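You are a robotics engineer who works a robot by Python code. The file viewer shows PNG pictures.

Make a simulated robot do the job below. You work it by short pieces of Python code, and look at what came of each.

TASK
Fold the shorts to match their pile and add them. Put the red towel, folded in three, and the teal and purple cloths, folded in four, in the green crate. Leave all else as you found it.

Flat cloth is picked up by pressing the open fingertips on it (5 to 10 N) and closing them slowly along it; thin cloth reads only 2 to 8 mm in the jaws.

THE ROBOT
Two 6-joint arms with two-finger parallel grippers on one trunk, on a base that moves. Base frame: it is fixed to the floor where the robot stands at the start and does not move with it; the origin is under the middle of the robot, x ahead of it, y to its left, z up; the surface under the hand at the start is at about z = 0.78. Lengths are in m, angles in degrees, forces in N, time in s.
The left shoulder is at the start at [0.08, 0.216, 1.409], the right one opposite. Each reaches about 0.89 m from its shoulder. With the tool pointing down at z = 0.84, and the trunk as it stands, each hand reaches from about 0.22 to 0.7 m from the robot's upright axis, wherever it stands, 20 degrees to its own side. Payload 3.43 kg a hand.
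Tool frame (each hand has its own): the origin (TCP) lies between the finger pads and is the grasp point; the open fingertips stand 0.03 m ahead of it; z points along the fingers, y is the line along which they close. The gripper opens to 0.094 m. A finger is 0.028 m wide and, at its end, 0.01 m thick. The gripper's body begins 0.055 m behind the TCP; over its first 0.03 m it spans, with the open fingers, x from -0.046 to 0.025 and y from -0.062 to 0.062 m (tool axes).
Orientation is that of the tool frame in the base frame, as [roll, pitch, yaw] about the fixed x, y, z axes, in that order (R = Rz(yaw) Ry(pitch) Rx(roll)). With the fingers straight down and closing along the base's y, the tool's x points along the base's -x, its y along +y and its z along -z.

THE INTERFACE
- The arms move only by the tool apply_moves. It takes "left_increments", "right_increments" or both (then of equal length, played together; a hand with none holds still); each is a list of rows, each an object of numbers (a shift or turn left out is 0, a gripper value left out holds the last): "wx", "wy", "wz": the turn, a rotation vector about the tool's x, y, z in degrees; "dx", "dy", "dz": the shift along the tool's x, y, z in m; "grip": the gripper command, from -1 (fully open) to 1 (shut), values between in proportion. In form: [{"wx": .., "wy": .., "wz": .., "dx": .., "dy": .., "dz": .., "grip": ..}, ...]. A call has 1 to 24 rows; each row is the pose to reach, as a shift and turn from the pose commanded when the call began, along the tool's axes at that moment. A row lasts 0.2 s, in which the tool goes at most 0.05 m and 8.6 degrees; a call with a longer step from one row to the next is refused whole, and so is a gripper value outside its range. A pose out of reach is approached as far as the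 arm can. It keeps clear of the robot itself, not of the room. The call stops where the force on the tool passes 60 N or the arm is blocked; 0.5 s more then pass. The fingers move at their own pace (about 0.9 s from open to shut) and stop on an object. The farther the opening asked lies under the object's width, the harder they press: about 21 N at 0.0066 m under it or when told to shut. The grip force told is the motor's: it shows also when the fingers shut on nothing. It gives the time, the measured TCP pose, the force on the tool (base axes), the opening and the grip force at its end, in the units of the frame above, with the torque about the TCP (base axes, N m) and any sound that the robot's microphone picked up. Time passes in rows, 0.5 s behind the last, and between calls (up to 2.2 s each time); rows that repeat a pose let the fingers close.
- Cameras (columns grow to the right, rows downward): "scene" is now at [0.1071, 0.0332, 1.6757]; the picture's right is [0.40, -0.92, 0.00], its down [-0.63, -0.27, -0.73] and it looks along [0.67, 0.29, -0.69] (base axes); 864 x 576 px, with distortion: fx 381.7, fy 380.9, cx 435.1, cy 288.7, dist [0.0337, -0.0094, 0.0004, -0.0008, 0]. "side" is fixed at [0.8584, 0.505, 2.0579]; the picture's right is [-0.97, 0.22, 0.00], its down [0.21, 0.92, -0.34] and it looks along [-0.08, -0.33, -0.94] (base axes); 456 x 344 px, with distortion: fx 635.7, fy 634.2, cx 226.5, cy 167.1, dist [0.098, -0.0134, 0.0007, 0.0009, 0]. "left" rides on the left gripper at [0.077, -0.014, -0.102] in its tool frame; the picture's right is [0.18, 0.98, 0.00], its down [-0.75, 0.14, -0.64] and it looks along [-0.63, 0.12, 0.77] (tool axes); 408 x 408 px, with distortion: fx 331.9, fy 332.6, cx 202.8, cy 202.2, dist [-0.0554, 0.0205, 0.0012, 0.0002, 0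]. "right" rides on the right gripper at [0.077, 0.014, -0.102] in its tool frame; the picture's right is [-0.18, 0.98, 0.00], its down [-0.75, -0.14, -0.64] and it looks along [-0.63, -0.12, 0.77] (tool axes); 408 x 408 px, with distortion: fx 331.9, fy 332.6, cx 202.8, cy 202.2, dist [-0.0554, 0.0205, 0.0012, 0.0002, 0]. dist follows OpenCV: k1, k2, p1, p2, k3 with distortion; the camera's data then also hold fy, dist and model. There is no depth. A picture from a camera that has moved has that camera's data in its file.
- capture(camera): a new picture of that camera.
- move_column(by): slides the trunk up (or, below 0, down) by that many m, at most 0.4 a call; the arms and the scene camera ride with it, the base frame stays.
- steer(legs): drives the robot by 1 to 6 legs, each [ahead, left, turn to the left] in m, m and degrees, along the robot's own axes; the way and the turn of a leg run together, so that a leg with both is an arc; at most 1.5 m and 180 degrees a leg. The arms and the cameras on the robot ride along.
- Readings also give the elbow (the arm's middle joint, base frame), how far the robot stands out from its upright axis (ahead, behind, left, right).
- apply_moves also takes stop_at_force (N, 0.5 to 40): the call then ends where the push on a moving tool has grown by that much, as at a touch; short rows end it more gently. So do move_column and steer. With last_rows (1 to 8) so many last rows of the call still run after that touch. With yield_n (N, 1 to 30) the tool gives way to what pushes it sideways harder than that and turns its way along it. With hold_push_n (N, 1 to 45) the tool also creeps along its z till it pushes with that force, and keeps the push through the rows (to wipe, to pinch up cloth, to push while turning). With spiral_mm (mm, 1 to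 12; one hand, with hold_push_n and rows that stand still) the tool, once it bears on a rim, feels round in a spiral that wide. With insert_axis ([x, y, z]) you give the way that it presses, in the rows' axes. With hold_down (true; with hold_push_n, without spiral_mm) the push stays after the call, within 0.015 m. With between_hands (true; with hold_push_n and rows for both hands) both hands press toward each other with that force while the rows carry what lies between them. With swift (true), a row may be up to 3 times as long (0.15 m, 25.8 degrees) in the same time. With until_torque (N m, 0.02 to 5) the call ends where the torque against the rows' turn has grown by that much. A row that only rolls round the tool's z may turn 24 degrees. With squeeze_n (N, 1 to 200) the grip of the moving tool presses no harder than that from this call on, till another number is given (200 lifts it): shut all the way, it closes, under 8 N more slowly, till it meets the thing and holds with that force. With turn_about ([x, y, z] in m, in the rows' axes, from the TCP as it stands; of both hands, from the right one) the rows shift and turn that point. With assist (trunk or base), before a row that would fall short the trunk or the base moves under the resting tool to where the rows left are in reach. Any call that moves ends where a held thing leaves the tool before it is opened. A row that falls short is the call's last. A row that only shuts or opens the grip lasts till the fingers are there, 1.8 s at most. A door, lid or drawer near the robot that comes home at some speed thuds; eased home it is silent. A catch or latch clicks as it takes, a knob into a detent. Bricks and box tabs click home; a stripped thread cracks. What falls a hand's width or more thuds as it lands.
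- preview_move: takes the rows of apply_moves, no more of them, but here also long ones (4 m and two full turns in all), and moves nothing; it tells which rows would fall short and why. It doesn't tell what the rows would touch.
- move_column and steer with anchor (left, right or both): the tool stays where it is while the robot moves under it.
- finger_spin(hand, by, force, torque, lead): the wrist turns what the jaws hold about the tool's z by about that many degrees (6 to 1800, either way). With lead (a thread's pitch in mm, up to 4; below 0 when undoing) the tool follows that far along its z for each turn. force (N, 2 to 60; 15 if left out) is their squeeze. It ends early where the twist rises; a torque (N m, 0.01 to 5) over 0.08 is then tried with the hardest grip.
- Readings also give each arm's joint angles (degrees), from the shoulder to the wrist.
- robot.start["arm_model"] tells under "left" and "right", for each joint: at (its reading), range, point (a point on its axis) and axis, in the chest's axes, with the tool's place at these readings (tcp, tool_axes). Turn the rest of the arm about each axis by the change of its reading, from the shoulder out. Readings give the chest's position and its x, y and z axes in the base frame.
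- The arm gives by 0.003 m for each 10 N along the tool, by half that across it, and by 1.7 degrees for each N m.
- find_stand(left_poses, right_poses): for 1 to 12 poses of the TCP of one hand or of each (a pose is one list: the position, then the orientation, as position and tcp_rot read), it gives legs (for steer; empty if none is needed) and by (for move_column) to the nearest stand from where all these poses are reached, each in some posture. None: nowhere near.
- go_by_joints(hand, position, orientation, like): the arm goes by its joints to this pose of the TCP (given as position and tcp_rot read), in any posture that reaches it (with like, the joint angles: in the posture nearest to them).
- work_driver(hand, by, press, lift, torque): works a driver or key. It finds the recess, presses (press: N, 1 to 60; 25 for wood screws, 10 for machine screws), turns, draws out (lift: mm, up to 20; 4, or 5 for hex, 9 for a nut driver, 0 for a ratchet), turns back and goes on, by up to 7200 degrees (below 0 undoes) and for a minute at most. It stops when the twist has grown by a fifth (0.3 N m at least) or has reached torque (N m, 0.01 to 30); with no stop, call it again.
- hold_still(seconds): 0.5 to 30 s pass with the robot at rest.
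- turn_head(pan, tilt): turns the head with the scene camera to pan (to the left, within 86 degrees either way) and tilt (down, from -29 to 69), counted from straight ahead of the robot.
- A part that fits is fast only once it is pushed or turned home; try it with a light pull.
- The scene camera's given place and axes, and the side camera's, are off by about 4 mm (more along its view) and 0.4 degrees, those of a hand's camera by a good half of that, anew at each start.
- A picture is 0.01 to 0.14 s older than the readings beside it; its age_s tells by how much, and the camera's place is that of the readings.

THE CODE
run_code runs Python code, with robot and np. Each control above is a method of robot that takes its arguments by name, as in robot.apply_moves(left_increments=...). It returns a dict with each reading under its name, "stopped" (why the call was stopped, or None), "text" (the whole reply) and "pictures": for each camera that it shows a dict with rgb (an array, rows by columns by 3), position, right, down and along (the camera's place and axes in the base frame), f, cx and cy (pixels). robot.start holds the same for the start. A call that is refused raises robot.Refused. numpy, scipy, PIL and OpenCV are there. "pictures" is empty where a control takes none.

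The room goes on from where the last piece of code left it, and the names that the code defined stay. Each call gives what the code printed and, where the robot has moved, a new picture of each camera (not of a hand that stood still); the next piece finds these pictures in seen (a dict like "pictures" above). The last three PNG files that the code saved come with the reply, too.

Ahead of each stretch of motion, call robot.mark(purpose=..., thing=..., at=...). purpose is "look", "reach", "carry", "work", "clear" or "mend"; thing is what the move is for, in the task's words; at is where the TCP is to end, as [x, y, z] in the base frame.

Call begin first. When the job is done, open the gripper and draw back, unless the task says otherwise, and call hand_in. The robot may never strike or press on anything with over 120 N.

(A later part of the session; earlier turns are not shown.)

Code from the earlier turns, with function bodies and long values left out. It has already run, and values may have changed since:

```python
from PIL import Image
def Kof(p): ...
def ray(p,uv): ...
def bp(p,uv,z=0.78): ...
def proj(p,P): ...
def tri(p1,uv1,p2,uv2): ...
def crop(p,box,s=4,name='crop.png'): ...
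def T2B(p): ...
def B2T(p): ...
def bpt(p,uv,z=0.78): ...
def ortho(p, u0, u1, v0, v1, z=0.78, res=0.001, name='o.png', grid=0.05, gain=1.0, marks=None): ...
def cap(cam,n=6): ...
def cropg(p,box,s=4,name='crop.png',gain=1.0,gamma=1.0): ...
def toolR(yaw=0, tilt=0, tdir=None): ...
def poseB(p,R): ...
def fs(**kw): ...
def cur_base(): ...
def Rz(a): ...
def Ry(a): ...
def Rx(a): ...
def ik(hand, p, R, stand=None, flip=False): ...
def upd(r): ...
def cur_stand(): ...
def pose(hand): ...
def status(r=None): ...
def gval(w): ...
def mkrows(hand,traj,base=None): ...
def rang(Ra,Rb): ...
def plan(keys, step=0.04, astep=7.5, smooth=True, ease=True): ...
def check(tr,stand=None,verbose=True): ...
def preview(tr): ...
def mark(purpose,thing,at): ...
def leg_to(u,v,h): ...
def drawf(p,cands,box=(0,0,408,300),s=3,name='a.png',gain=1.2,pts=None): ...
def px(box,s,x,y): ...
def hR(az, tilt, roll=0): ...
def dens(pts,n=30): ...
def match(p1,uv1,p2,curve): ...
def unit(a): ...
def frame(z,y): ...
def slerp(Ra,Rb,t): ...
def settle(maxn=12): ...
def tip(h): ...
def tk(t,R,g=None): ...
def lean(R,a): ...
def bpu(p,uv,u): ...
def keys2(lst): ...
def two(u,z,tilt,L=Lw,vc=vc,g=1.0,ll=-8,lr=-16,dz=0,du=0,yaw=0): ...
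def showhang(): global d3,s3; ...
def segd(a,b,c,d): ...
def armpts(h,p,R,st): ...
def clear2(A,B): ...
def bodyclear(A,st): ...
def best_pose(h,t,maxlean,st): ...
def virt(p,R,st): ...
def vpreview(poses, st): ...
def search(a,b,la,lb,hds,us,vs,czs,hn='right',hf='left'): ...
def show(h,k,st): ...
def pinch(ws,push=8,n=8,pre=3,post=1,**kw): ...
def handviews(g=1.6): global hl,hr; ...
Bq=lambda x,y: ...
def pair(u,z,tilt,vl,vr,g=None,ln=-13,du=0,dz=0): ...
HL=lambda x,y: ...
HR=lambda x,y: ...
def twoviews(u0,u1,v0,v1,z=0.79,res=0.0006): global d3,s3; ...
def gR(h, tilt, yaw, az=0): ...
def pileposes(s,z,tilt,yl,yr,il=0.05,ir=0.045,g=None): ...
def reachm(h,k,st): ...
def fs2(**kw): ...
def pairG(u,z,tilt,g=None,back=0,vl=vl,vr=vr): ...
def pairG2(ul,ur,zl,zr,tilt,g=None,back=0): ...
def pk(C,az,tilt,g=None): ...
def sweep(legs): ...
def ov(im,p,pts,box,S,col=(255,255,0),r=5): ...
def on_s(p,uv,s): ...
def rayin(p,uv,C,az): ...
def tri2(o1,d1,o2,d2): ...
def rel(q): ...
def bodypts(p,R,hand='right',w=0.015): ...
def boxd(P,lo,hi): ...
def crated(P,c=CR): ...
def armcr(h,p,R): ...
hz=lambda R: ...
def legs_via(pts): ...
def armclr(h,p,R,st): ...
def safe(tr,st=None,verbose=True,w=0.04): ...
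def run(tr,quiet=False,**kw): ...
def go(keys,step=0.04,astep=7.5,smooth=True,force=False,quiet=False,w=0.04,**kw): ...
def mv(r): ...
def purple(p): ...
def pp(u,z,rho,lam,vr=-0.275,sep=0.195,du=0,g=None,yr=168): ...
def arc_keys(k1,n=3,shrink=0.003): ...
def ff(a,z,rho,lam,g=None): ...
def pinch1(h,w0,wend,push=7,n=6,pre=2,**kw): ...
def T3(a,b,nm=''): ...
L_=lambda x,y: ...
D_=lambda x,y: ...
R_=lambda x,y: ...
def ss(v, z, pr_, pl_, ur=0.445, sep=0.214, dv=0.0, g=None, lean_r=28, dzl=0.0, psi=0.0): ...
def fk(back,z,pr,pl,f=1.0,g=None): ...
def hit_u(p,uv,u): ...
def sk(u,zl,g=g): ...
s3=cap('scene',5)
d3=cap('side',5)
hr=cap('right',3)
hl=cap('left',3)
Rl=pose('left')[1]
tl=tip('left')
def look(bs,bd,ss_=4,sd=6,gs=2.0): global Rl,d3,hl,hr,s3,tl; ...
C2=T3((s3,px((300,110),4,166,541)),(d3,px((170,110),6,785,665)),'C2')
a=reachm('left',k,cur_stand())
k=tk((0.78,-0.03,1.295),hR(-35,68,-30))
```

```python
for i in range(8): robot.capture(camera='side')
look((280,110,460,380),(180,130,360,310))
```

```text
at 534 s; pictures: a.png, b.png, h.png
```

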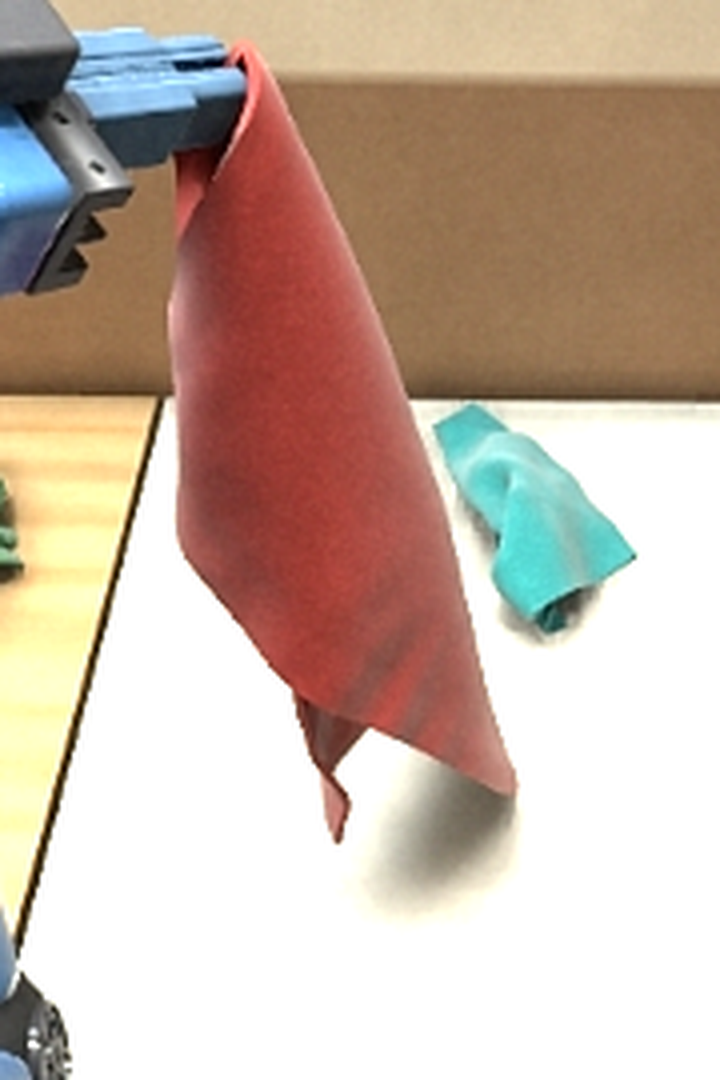

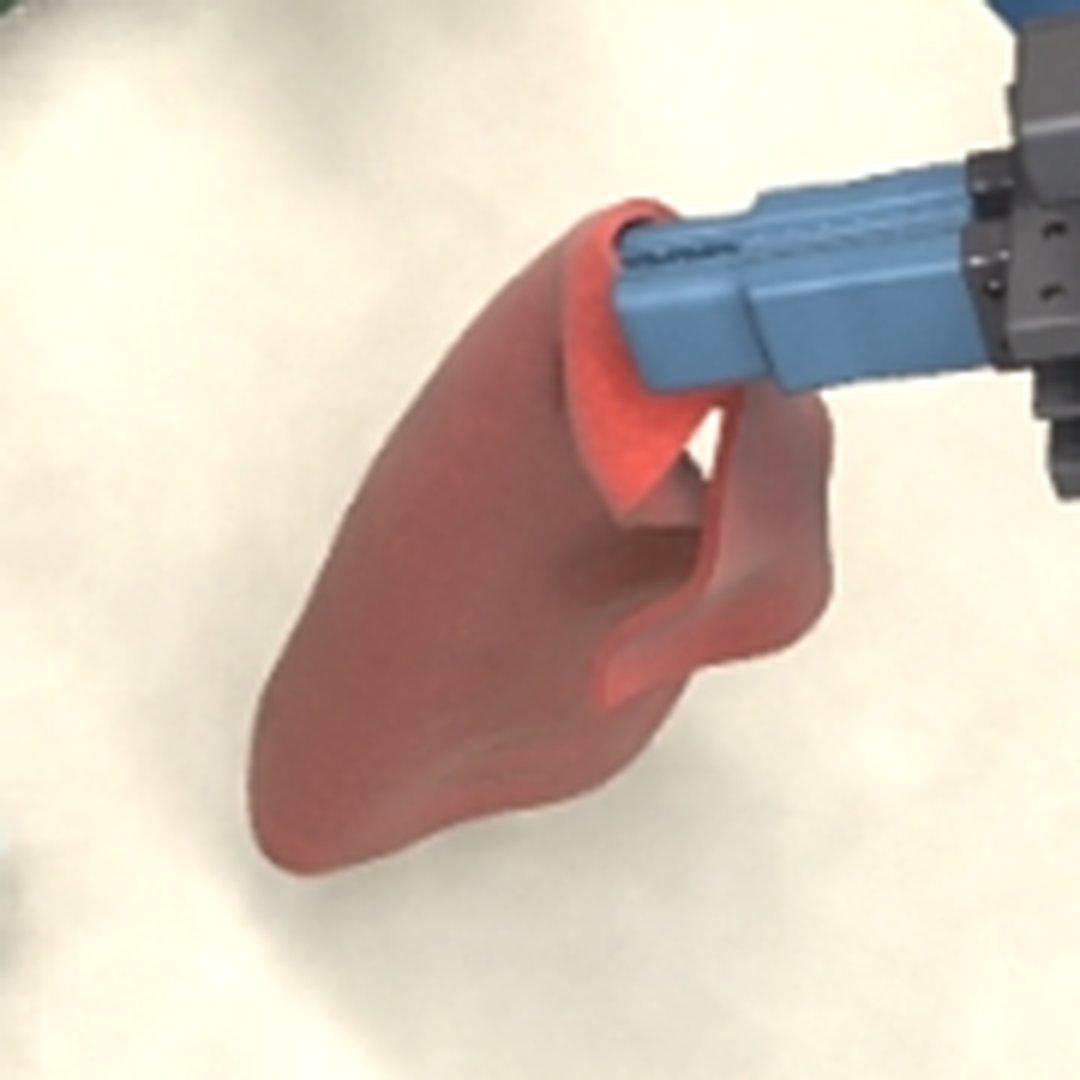

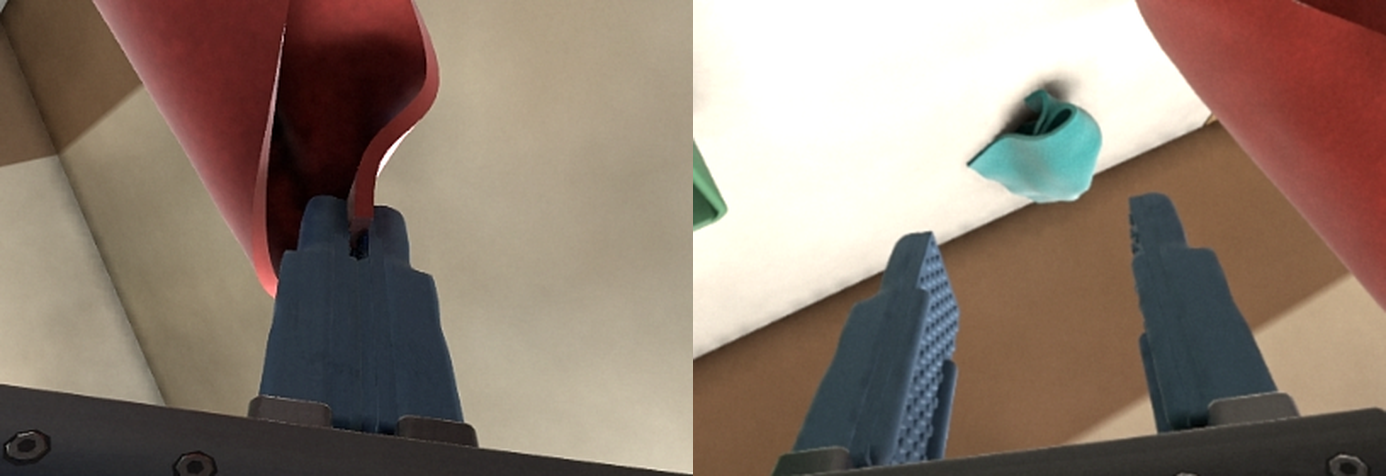

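```python
K={'left':[tk((0.79,-0.03,1.297),hR(-28,69,40)),tk((0.80,-0.03,1.297),hR(-20,70,105))]}
tr=plan(K,0.03,6.5); check(tr); print(safe(tr,w=0.004))
mark('mend','red towel: turn its short edge to the right hand',K['left'][-1][0])
r=go(K,0.03,astep=6.5,w=0.004)
```

```text
left rows 22 min margin 10.9 at 19 q [  2.  32.   0. 136.  22. -99.  91.] max dq 7 elbow zmin 1.07
left arm-crate 0.464 arm-table 0.292 body-crate 0.537 finger-crate 0.544 body-table 0.461 umax 0.808
arm-arm 0.396 hand-hand 0.298
True
left [ 0.7729 -0.0204  1.3073] z-axis [ 0.88 -0.32 -0.34] y [-0.4  -0.13 -0.91] open 0.0029 gf 21.5 F [ 2.2 -2.3 -0.6] q [1.1, 32.4, 0.0, 136.1, 20.5, -99.3, 101.0]
right [ 0.6817 -0.2941  0.9895] z-axis [ 0.59  0.49 -0.64] y [-0.31  0.87  0.38] open 0.05 gf 0.0 F [-0.1 -0.3 -0.2] q [0.5, -6.5, 0.0, 126.2, 30.1, -78.8, -5.0]
stand [ 0.189 -0.18   0.491  1.36 ] t 538.2 stopped None
EXTRA ["left joints allow a turn about the tool's z of: [270.0, -70.0]", 'stops so far: 2']
at 539 s; pictures: scene, left, side
```

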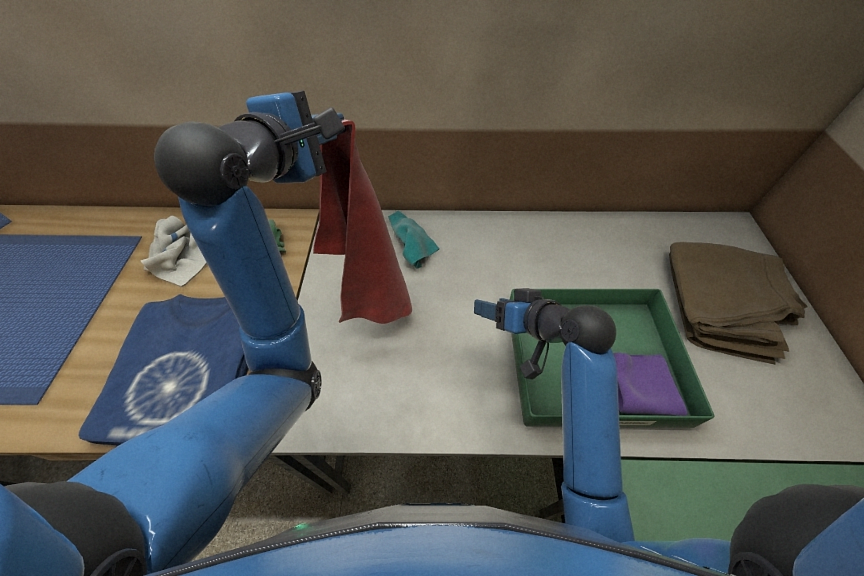

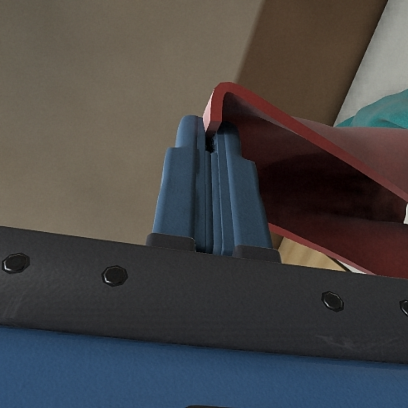

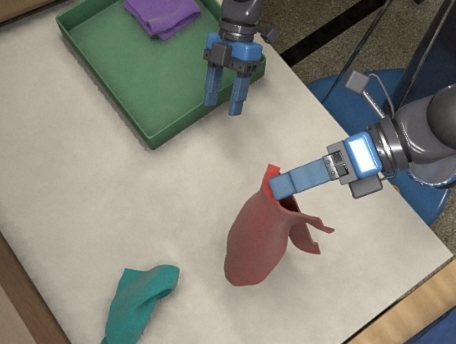

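```python
for i in range(8): robot.capture(camera='side')
look((280,100,460,370),(170,130,350,310))
```

```text
at 547 s; pictures: a.png, b.png, h.png
```

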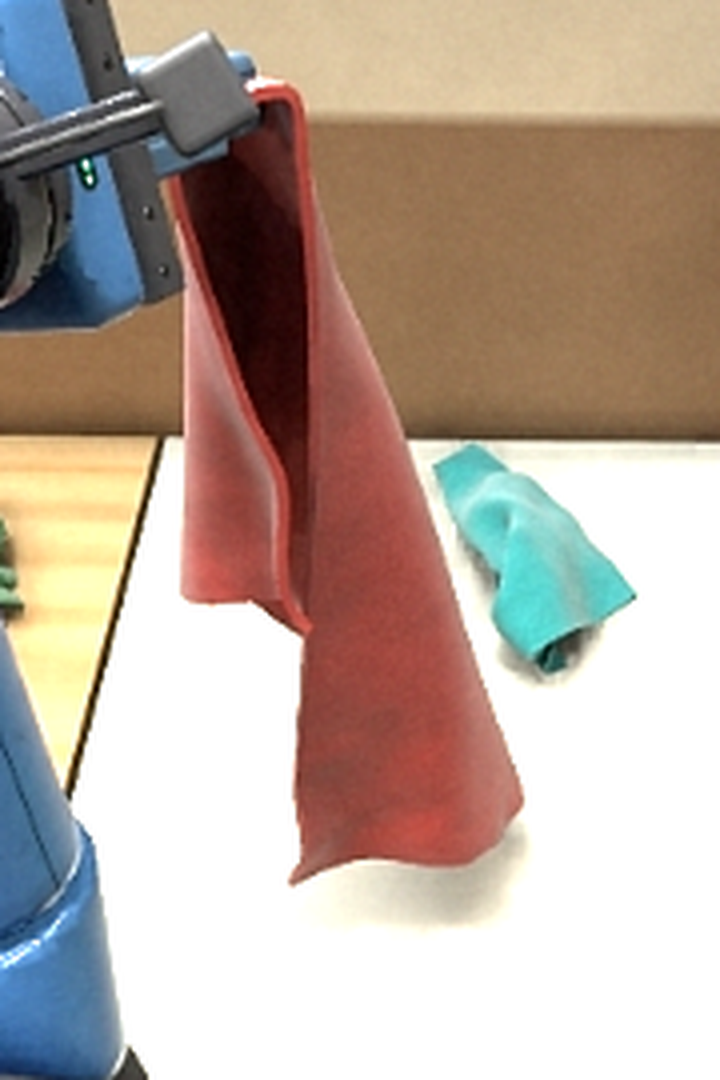

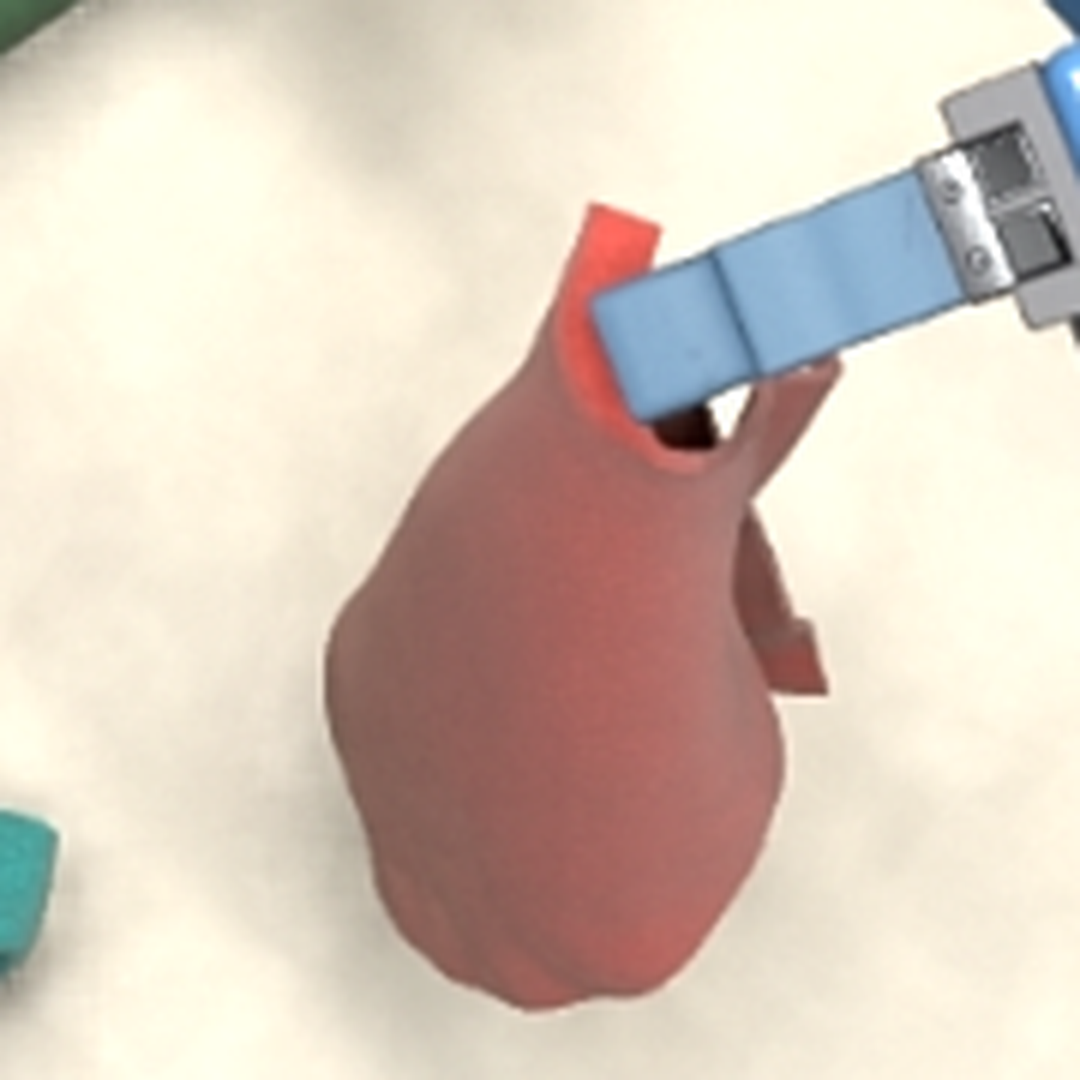

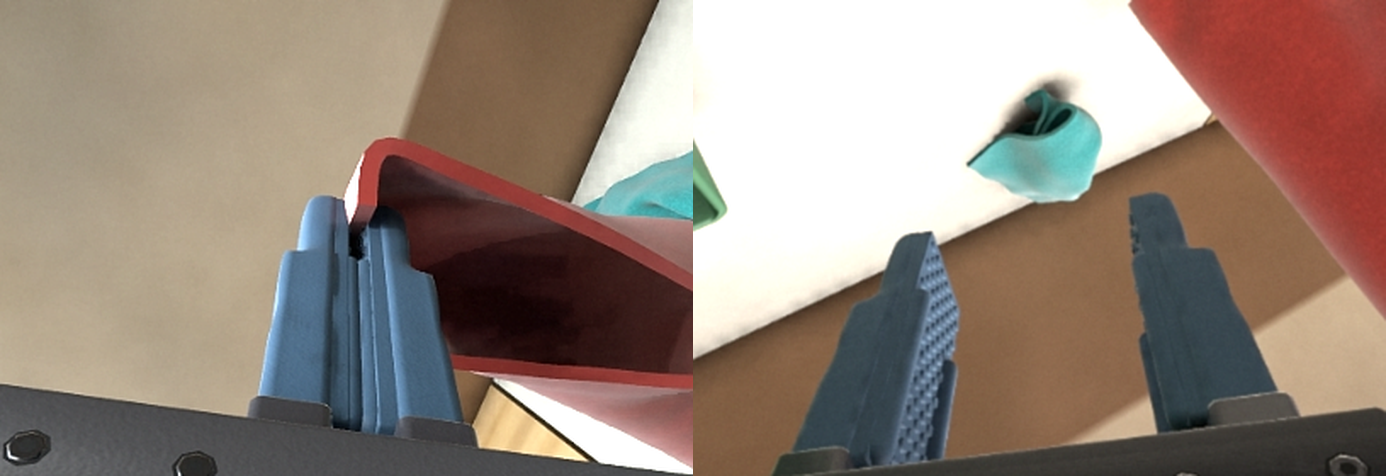

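```python
bs=(280,100); bd=(170,130)
C2=T3((s3,px(bs,4,309,630)),(d3,px(bd,6,838,362)),'C2'); print(C2-tl)
cur=dens([px(bs,4,*q) for q in [(175,180),(215,300),(250,410),(280,480),(285,560),(290,600),(309,630)]])
for q in [(800,365),(765,385),(745,430),(725,455)]: print('short',q,match(d3,px(bd,6,*q),s3,cur))
cur=dens([px(bs,4,*q) for q in [(309,632),(280,620),(252,600),(215,603),(185,598)]])
for q in [(820,400),(790,445),(755,495),(735,570)]: print('long',q,match(d3,px(bd,6,*q),s3,cur))
C4=T3((s3,px(bs,4,291,885)),(d3,px(bd,6,828,692)),'C4'); print(C4-tl,np.linalg.norm(C4-tl))
cropg(s3,(315,190,385,275),12,'a.png',2.0); cropg(d3,(270,170,330,260),12,'b.png',1.3)
```

```text
C2 [ 0.7056 -0.0403  1.1091] 0.0023 in left tip frame [-0.0138  0.2093 -0.0151]
[-0.09376176 -0.01034082 -0.18791096]
short (800, 365) [([0.727, -0.036, 1.157], np.float64(0.0002))]
short (765, 385) [([0.763, -0.019, 1.249], np.float64(0.0))]
short (745, 430) [([0.76, -0.022, 1.2], np.float64(0.0)), ([0.754, -0.027, 1.177], np.float64(0.0)), ([0.747, -0.031, 1.15], np.float64(0.0))]
short (725, 455) [([0.772, -0.018, 1.216], np.float64(0.0001)), ([0.757, -0.028, 1.157], np.float64(0.0001)), ([0.754, -0.03, 1.148], np.float64(0.0001))]
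long (820, 400) [([0.713, -0.035, 1.101], np.float64(0.0002))]
long (790, 445) [([0.724, -0.032, 1.089], np.float64(0.0))]
long (755, 495) [([0.736, -0.029, 1.073], np.float64(0.0))]
long (735, 570) [([0.75, -0.018, 1.061], np.float64(0.0002))]
C4 [0.7089 0.0049 0.8887] 0.002 in left tip frame [-0.1114  0.4017  0.0488]
[-0.09050625  0.03482386 -0.40835448] 0.41971116494553495
at 547 s; pictures: a.png, b.png
```

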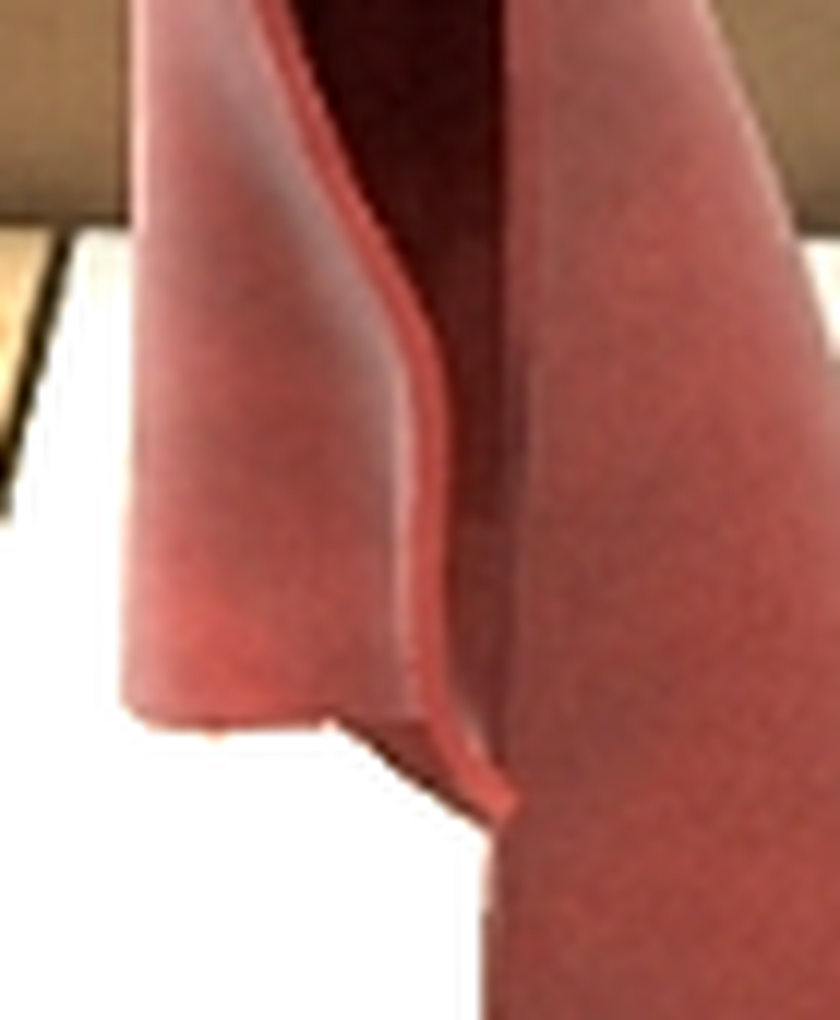

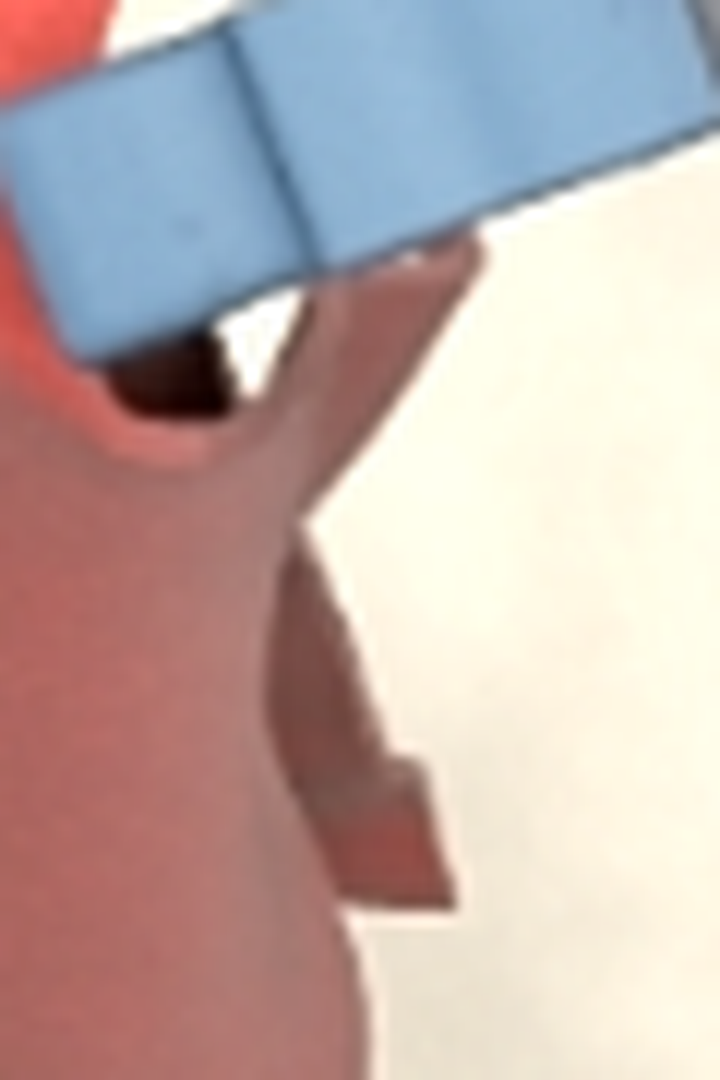

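```python
Rg=hR(20,68,0); tg=np.array([0.728,-0.0335,1.113]); g=gval(0.045)
K={'right':[tk((0.675,-0.18,1.06),hR(30,62,-12),g),tk(tg-Rg[:,2]*0.055,Rg,g)]}
tr=plan(K,0.035); check(tr); print(safe(tr,w=0.045)); print(preview(tr)['text'])
st=cur_stand()
for k in K['right']+[tk(tg,Rg)]:
    a=reachm('right',k,st); print(round(a[0],3),round(a[1],1),round(bodyclear(a[2],st),3),ik('right',k[0],k[1])[0].round(0))
print(safe({'right':[tk(tg,Rg)]},w=0.045))
```

```text
right rows 9 min margin 8.7 at 3 q [-24.  -9.   0. 138.   6. -68.   8.] max dq 9 elbow zmin 1.00
right arm-crate 0.246 arm-table 0.265 body-crate 0.143 finger-crate 0.135 body-table 0.204 umax 0.715
arm-arm 0.141 hand-hand 0.096
True
every row is in reach
every row is in reach
0.369 8.7 0.229 [-26.  -9.   0. 138.   4. -68.   9.]
0.317 18.7 0.196 [-52.  10.   0. 128. -31. -76.  22.]
0.269 28.6 0.204 [-48.  13.   0. 118. -28. -69.  22.]
right arm-crate 0.246 arm-table 0.262 body-crate 0.350 finger-crate 0.383 body-table 0.285 umax 0.744
arm-arm 0.141 hand-hand 0.093
True
at 547 s; pictures: scene, side
```

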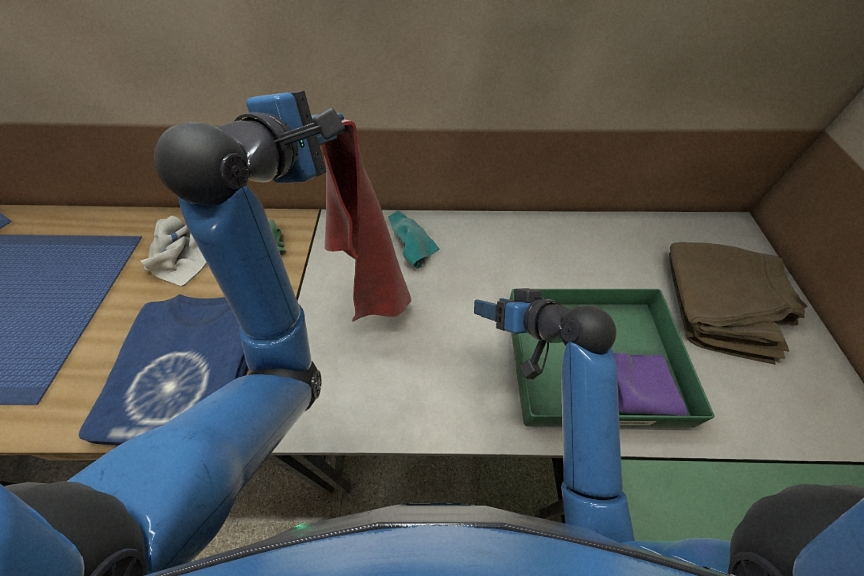

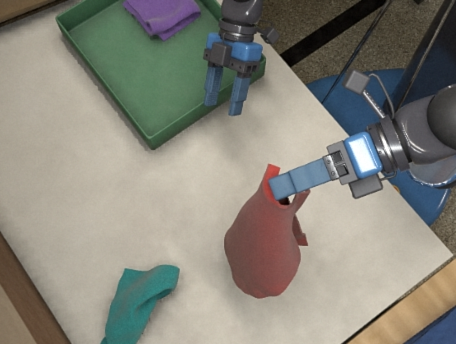

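```python
mark('reach','red towel: second corner of its short edge',tk(tg,Rg)[0])
r=go(K,0.035,w=0.045)
s3=cap('scene',3); hr=cap('right',4); d3=cap('side',3)
drawf(hr,[(tk(tg,Rg)[0],Rg,0.045)],box=(40,0,368,280),s=3.2,name='a.png',gain=1.6,pts=[C2])
cropg(s3,(315,190,415,290),9,'b.png',2.0)
```

```text
left [ 0.7729 -0.0205  1.3073] z-axis [ 0.88 -0.32 -0.34] y [-0.4  -0.13 -0.91] open 0.0029 gf 21.0 F [ 0.1 -3.9 -1.3] q [1.1, 32.4, 0.0, 136.1, 20.5, -99.4, 100.8]
right [ 0.6542 -0.0603  1.1454] z-axis [ 0.87  0.32 -0.38] y [-0.35  0.94 -0.  ] open 0.045 gf 0.1 F [ 2.2  0.4 -3.6] q [-52.2, 10.0, 0.0, 128.3, -30.9, -76.3, 21.4]
stand [ 0.189 -0.18   0.491  1.36 ] t 549.4 stopped None
EXTRA ["right joints allow a turn about the tool's z of: [150.0, -190.0]", 'stops so far: 2']
at 550 s; pictures: scene, right, side, a.png, b.png
```

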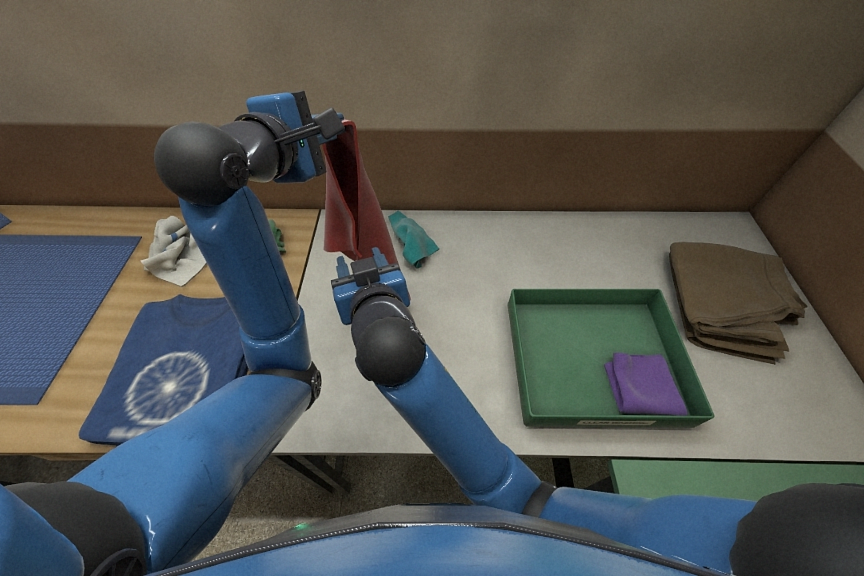

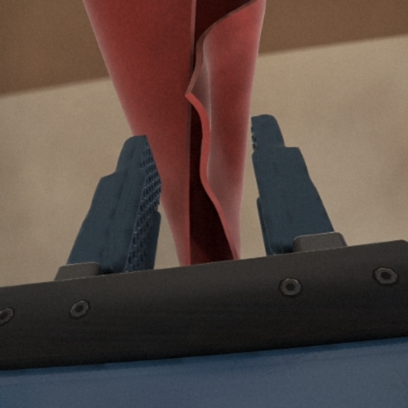

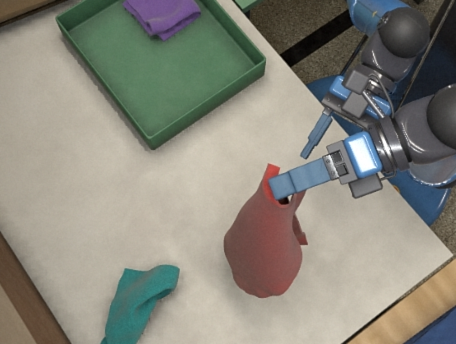

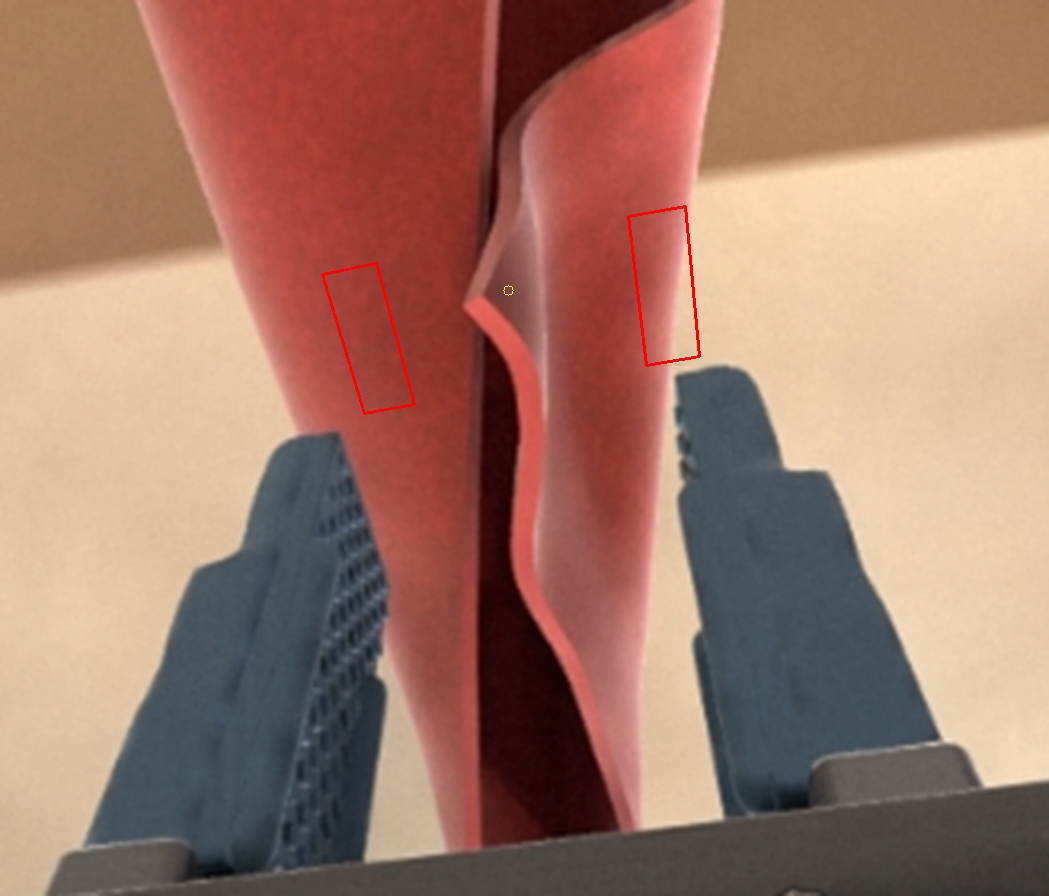

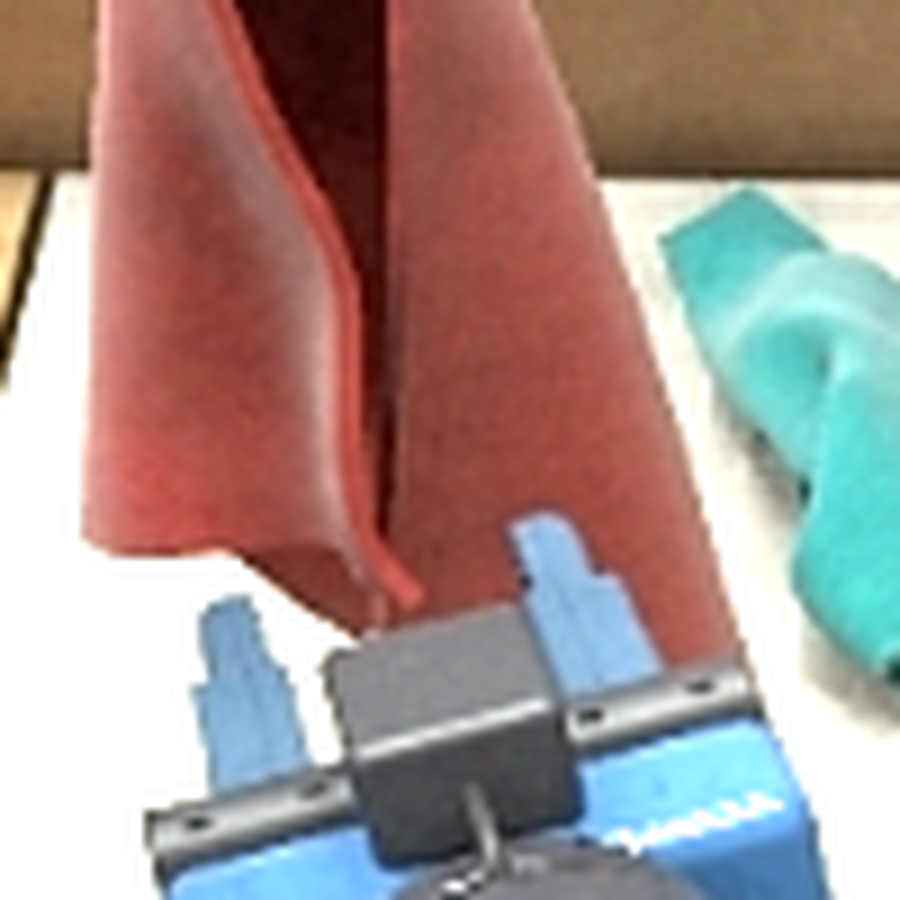

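```python
bh=(40,0); bs=(315,190)
C2=T3((s3,px(bs,9,420,598)),(hr,px(bh,3.2,472,303)),'C2')
cur=dens([px(bs,9,*q) for q in [(420,598),(375,555),(355,500),(350,400),(352,290),(300,180),(220,0)]])
for q in [(510,345),(530,410),(523,530),(560,650)]: print('short',q,match(hr,px(bh,3.2,*q),s3,cur))
cur=dens([px(bs,9,*q) for q in [(410,612),(360,635),(290,595),(230,552),(130,555)]])
for q in [(490,250),(510,190),(520,120),(600,45)]: print('long',q,match(hr,px(bh,3.2,*q),s3,cur))
hl=cap('left',3)
im=np.array(cropg(hl,(200,60,408,300),4,None,1.8))
for q in [(487,100),(480,250),(474,400),(472,600)]:
    o=B2T(hr['position']); dd=unit(B2T(hr['position']+ray(hr,px(bh,3.2,*q))[0])-o)
    pts=[o+dd*(u-o[0])/dd[0] for u in (0.73,0.75,0.77,0.79)]; print(np.round(pts[1],3))
    ov(im,hl,pts,(200,60),4,(255,255,0),4)
Image.fromarray(im).save('a.png')
im=np.array(cropg(d3,(250,150,330,260),9,None,1.3))
for q in [(487,100),(480,250),(474,400),(472,600)]:
    o=B2T(hr['position']); dd=unit(B2T(hr['position']+ray(hr,px(bh,3.2,*q))[0])-o)
    ov(im,d3,[o+dd*(u-o[0])/dd[0] for u in (0.73,0.75,0.77,0.79)],(250,150),9,(255,255,0),4)
Image.fromarray(im).save('b.png')
```

```text
C2 [ 0.7077 -0.0476  1.1099] 0.0028 in left tip frame [-0.0073  0.2087 -0.0113]
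short (510, 345) [([0.723, -0.037, 1.118], np.float64(0.0)), ([0.728, -0.035, 1.118], np.float64(0.0001)), ([0.814, -0.012, 1.12], np.float64(0.0001))]
short (530, 410) [([0.814, -0.009, 1.138], np.float64(0.0001))]
short (523, 530) [([0.689, -0.049, 1.144], np.float64(0.0)), ([0.717, -0.042, 1.15], np.float64(0.0)), ([0.761, -0.031, 1.159], np.float64(0.0002))]
short (560, 650) [([0.759, -0.027, 1.188], np.float64(0.0001))]
long (490, 250) [([0.708, -0.042, 1.102], np.float64(0.0002))]
long (510, 190) [([0.713, -0.035, 1.093], np.float64(0.0003))]
long (520, 120) [([0.724, -0.028, 1.081], np.float64(0.0002))]
long (600, 45) [([0.757, 0.002, 1.063], np.float64(0.0001))]
[ 0.75  -0.026  1.072]
[ 0.75  -0.032  1.099]
[ 0.75  -0.039  1.128]
[ 0.75  -0.047  1.169]
at 550 s; pictures: a.png, b.png
```

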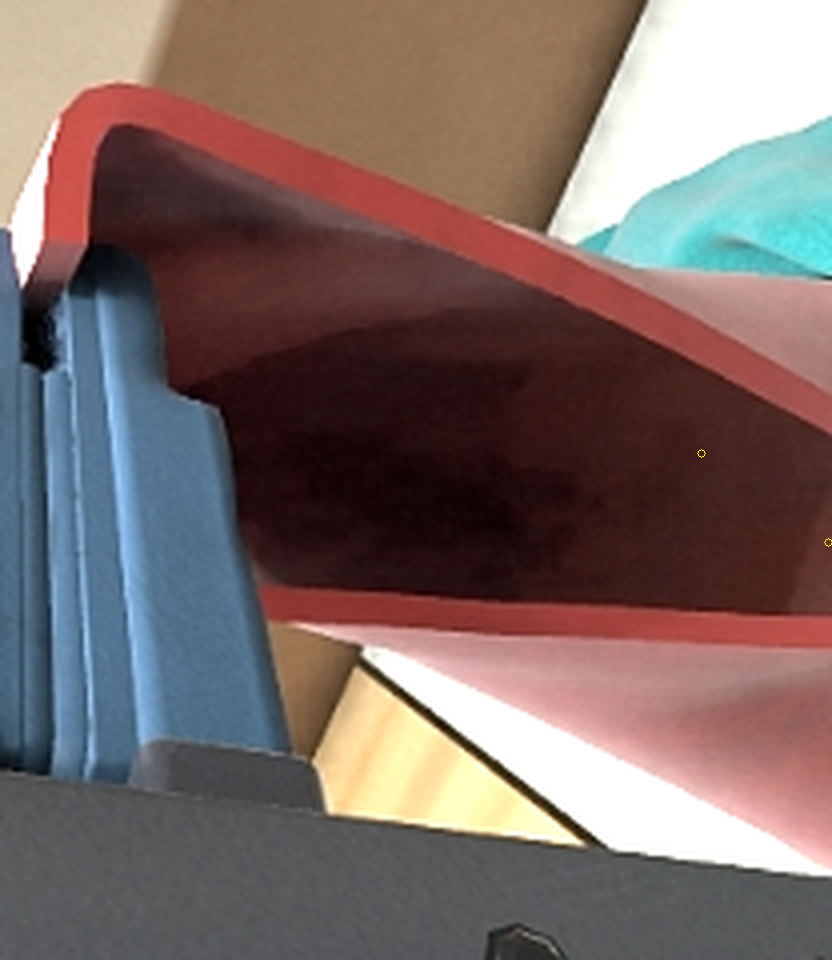

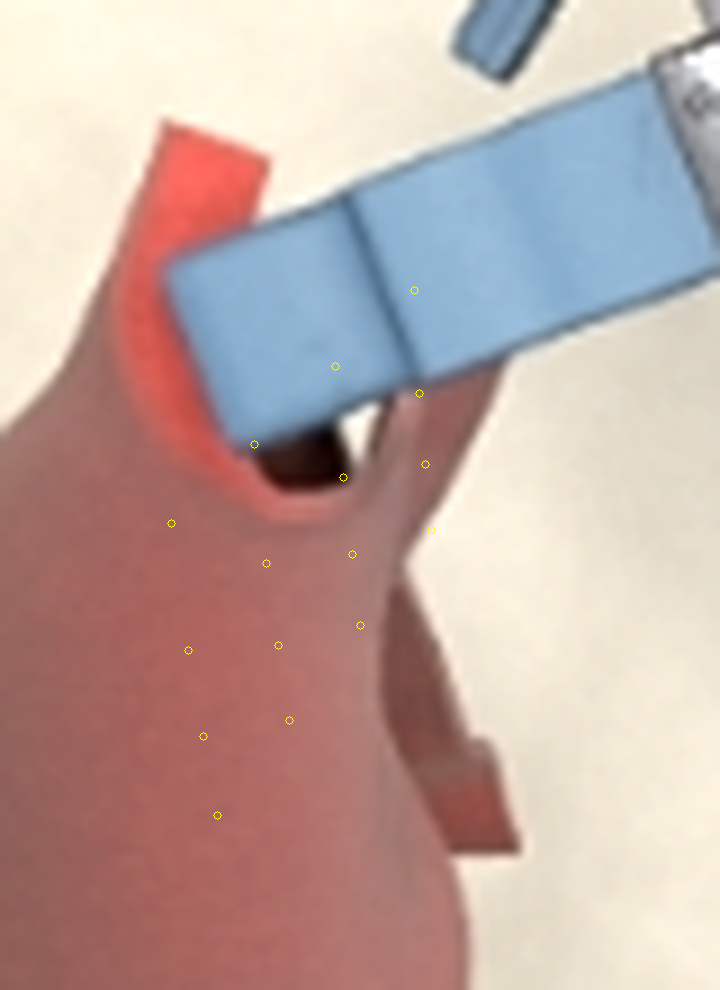

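```python
tg=np.array([0.7295,-0.037,1.112])
rows=[tk(tg-Rg[:,2]*d,Rg,gval(w)) for d,w in [(0.043,0.045),(0.025,0.045),(0.009,0.042),(0.0,0.035),(0,0.02)]]+[tk(tg,Rg,1.0)]*3
r=run({'right':rows})
hr=cap('right',3); s3=cap('scene',3); d3=cap('side',3)
cropg(hr,(60,0,348,260),3.2,'a.png',1.6)
```

```text
left [ 0.773  -0.0204  1.3072] z-axis [ 0.88 -0.32 -0.34] y [-0.4  -0.13 -0.91] open 0.0029 gf 21.4 F [ 0.1 -2.3 -0.2] q [1.1, 32.4, 0.0, 136.1, 20.5, -99.4, 100.8]
right [ 0.703  -0.047   1.1227] z-axis [ 0.87  0.32 -0.37] y [-0.34  0.94  0.01] open 0.0032 gf 21.2 F [ 2.7  1.2 -1.3] q [-47.7, 13.1, 0.0, 118.6, -28.1, -69.0, 22.6]
stand [ 0.189 -0.18   0.496  1.36 ] t 552.0 stopped None
EXTRA ['left_mean force: [1.0, -2.13, -0.17]', 'right_mean force: [1.89, 2.06, -1.36]', "right joints allow a turn about the tool's z of: [50.0, -190.0]", 'stops so far: 2']
at 552 s; pictures: scene, right, side, a.png
```

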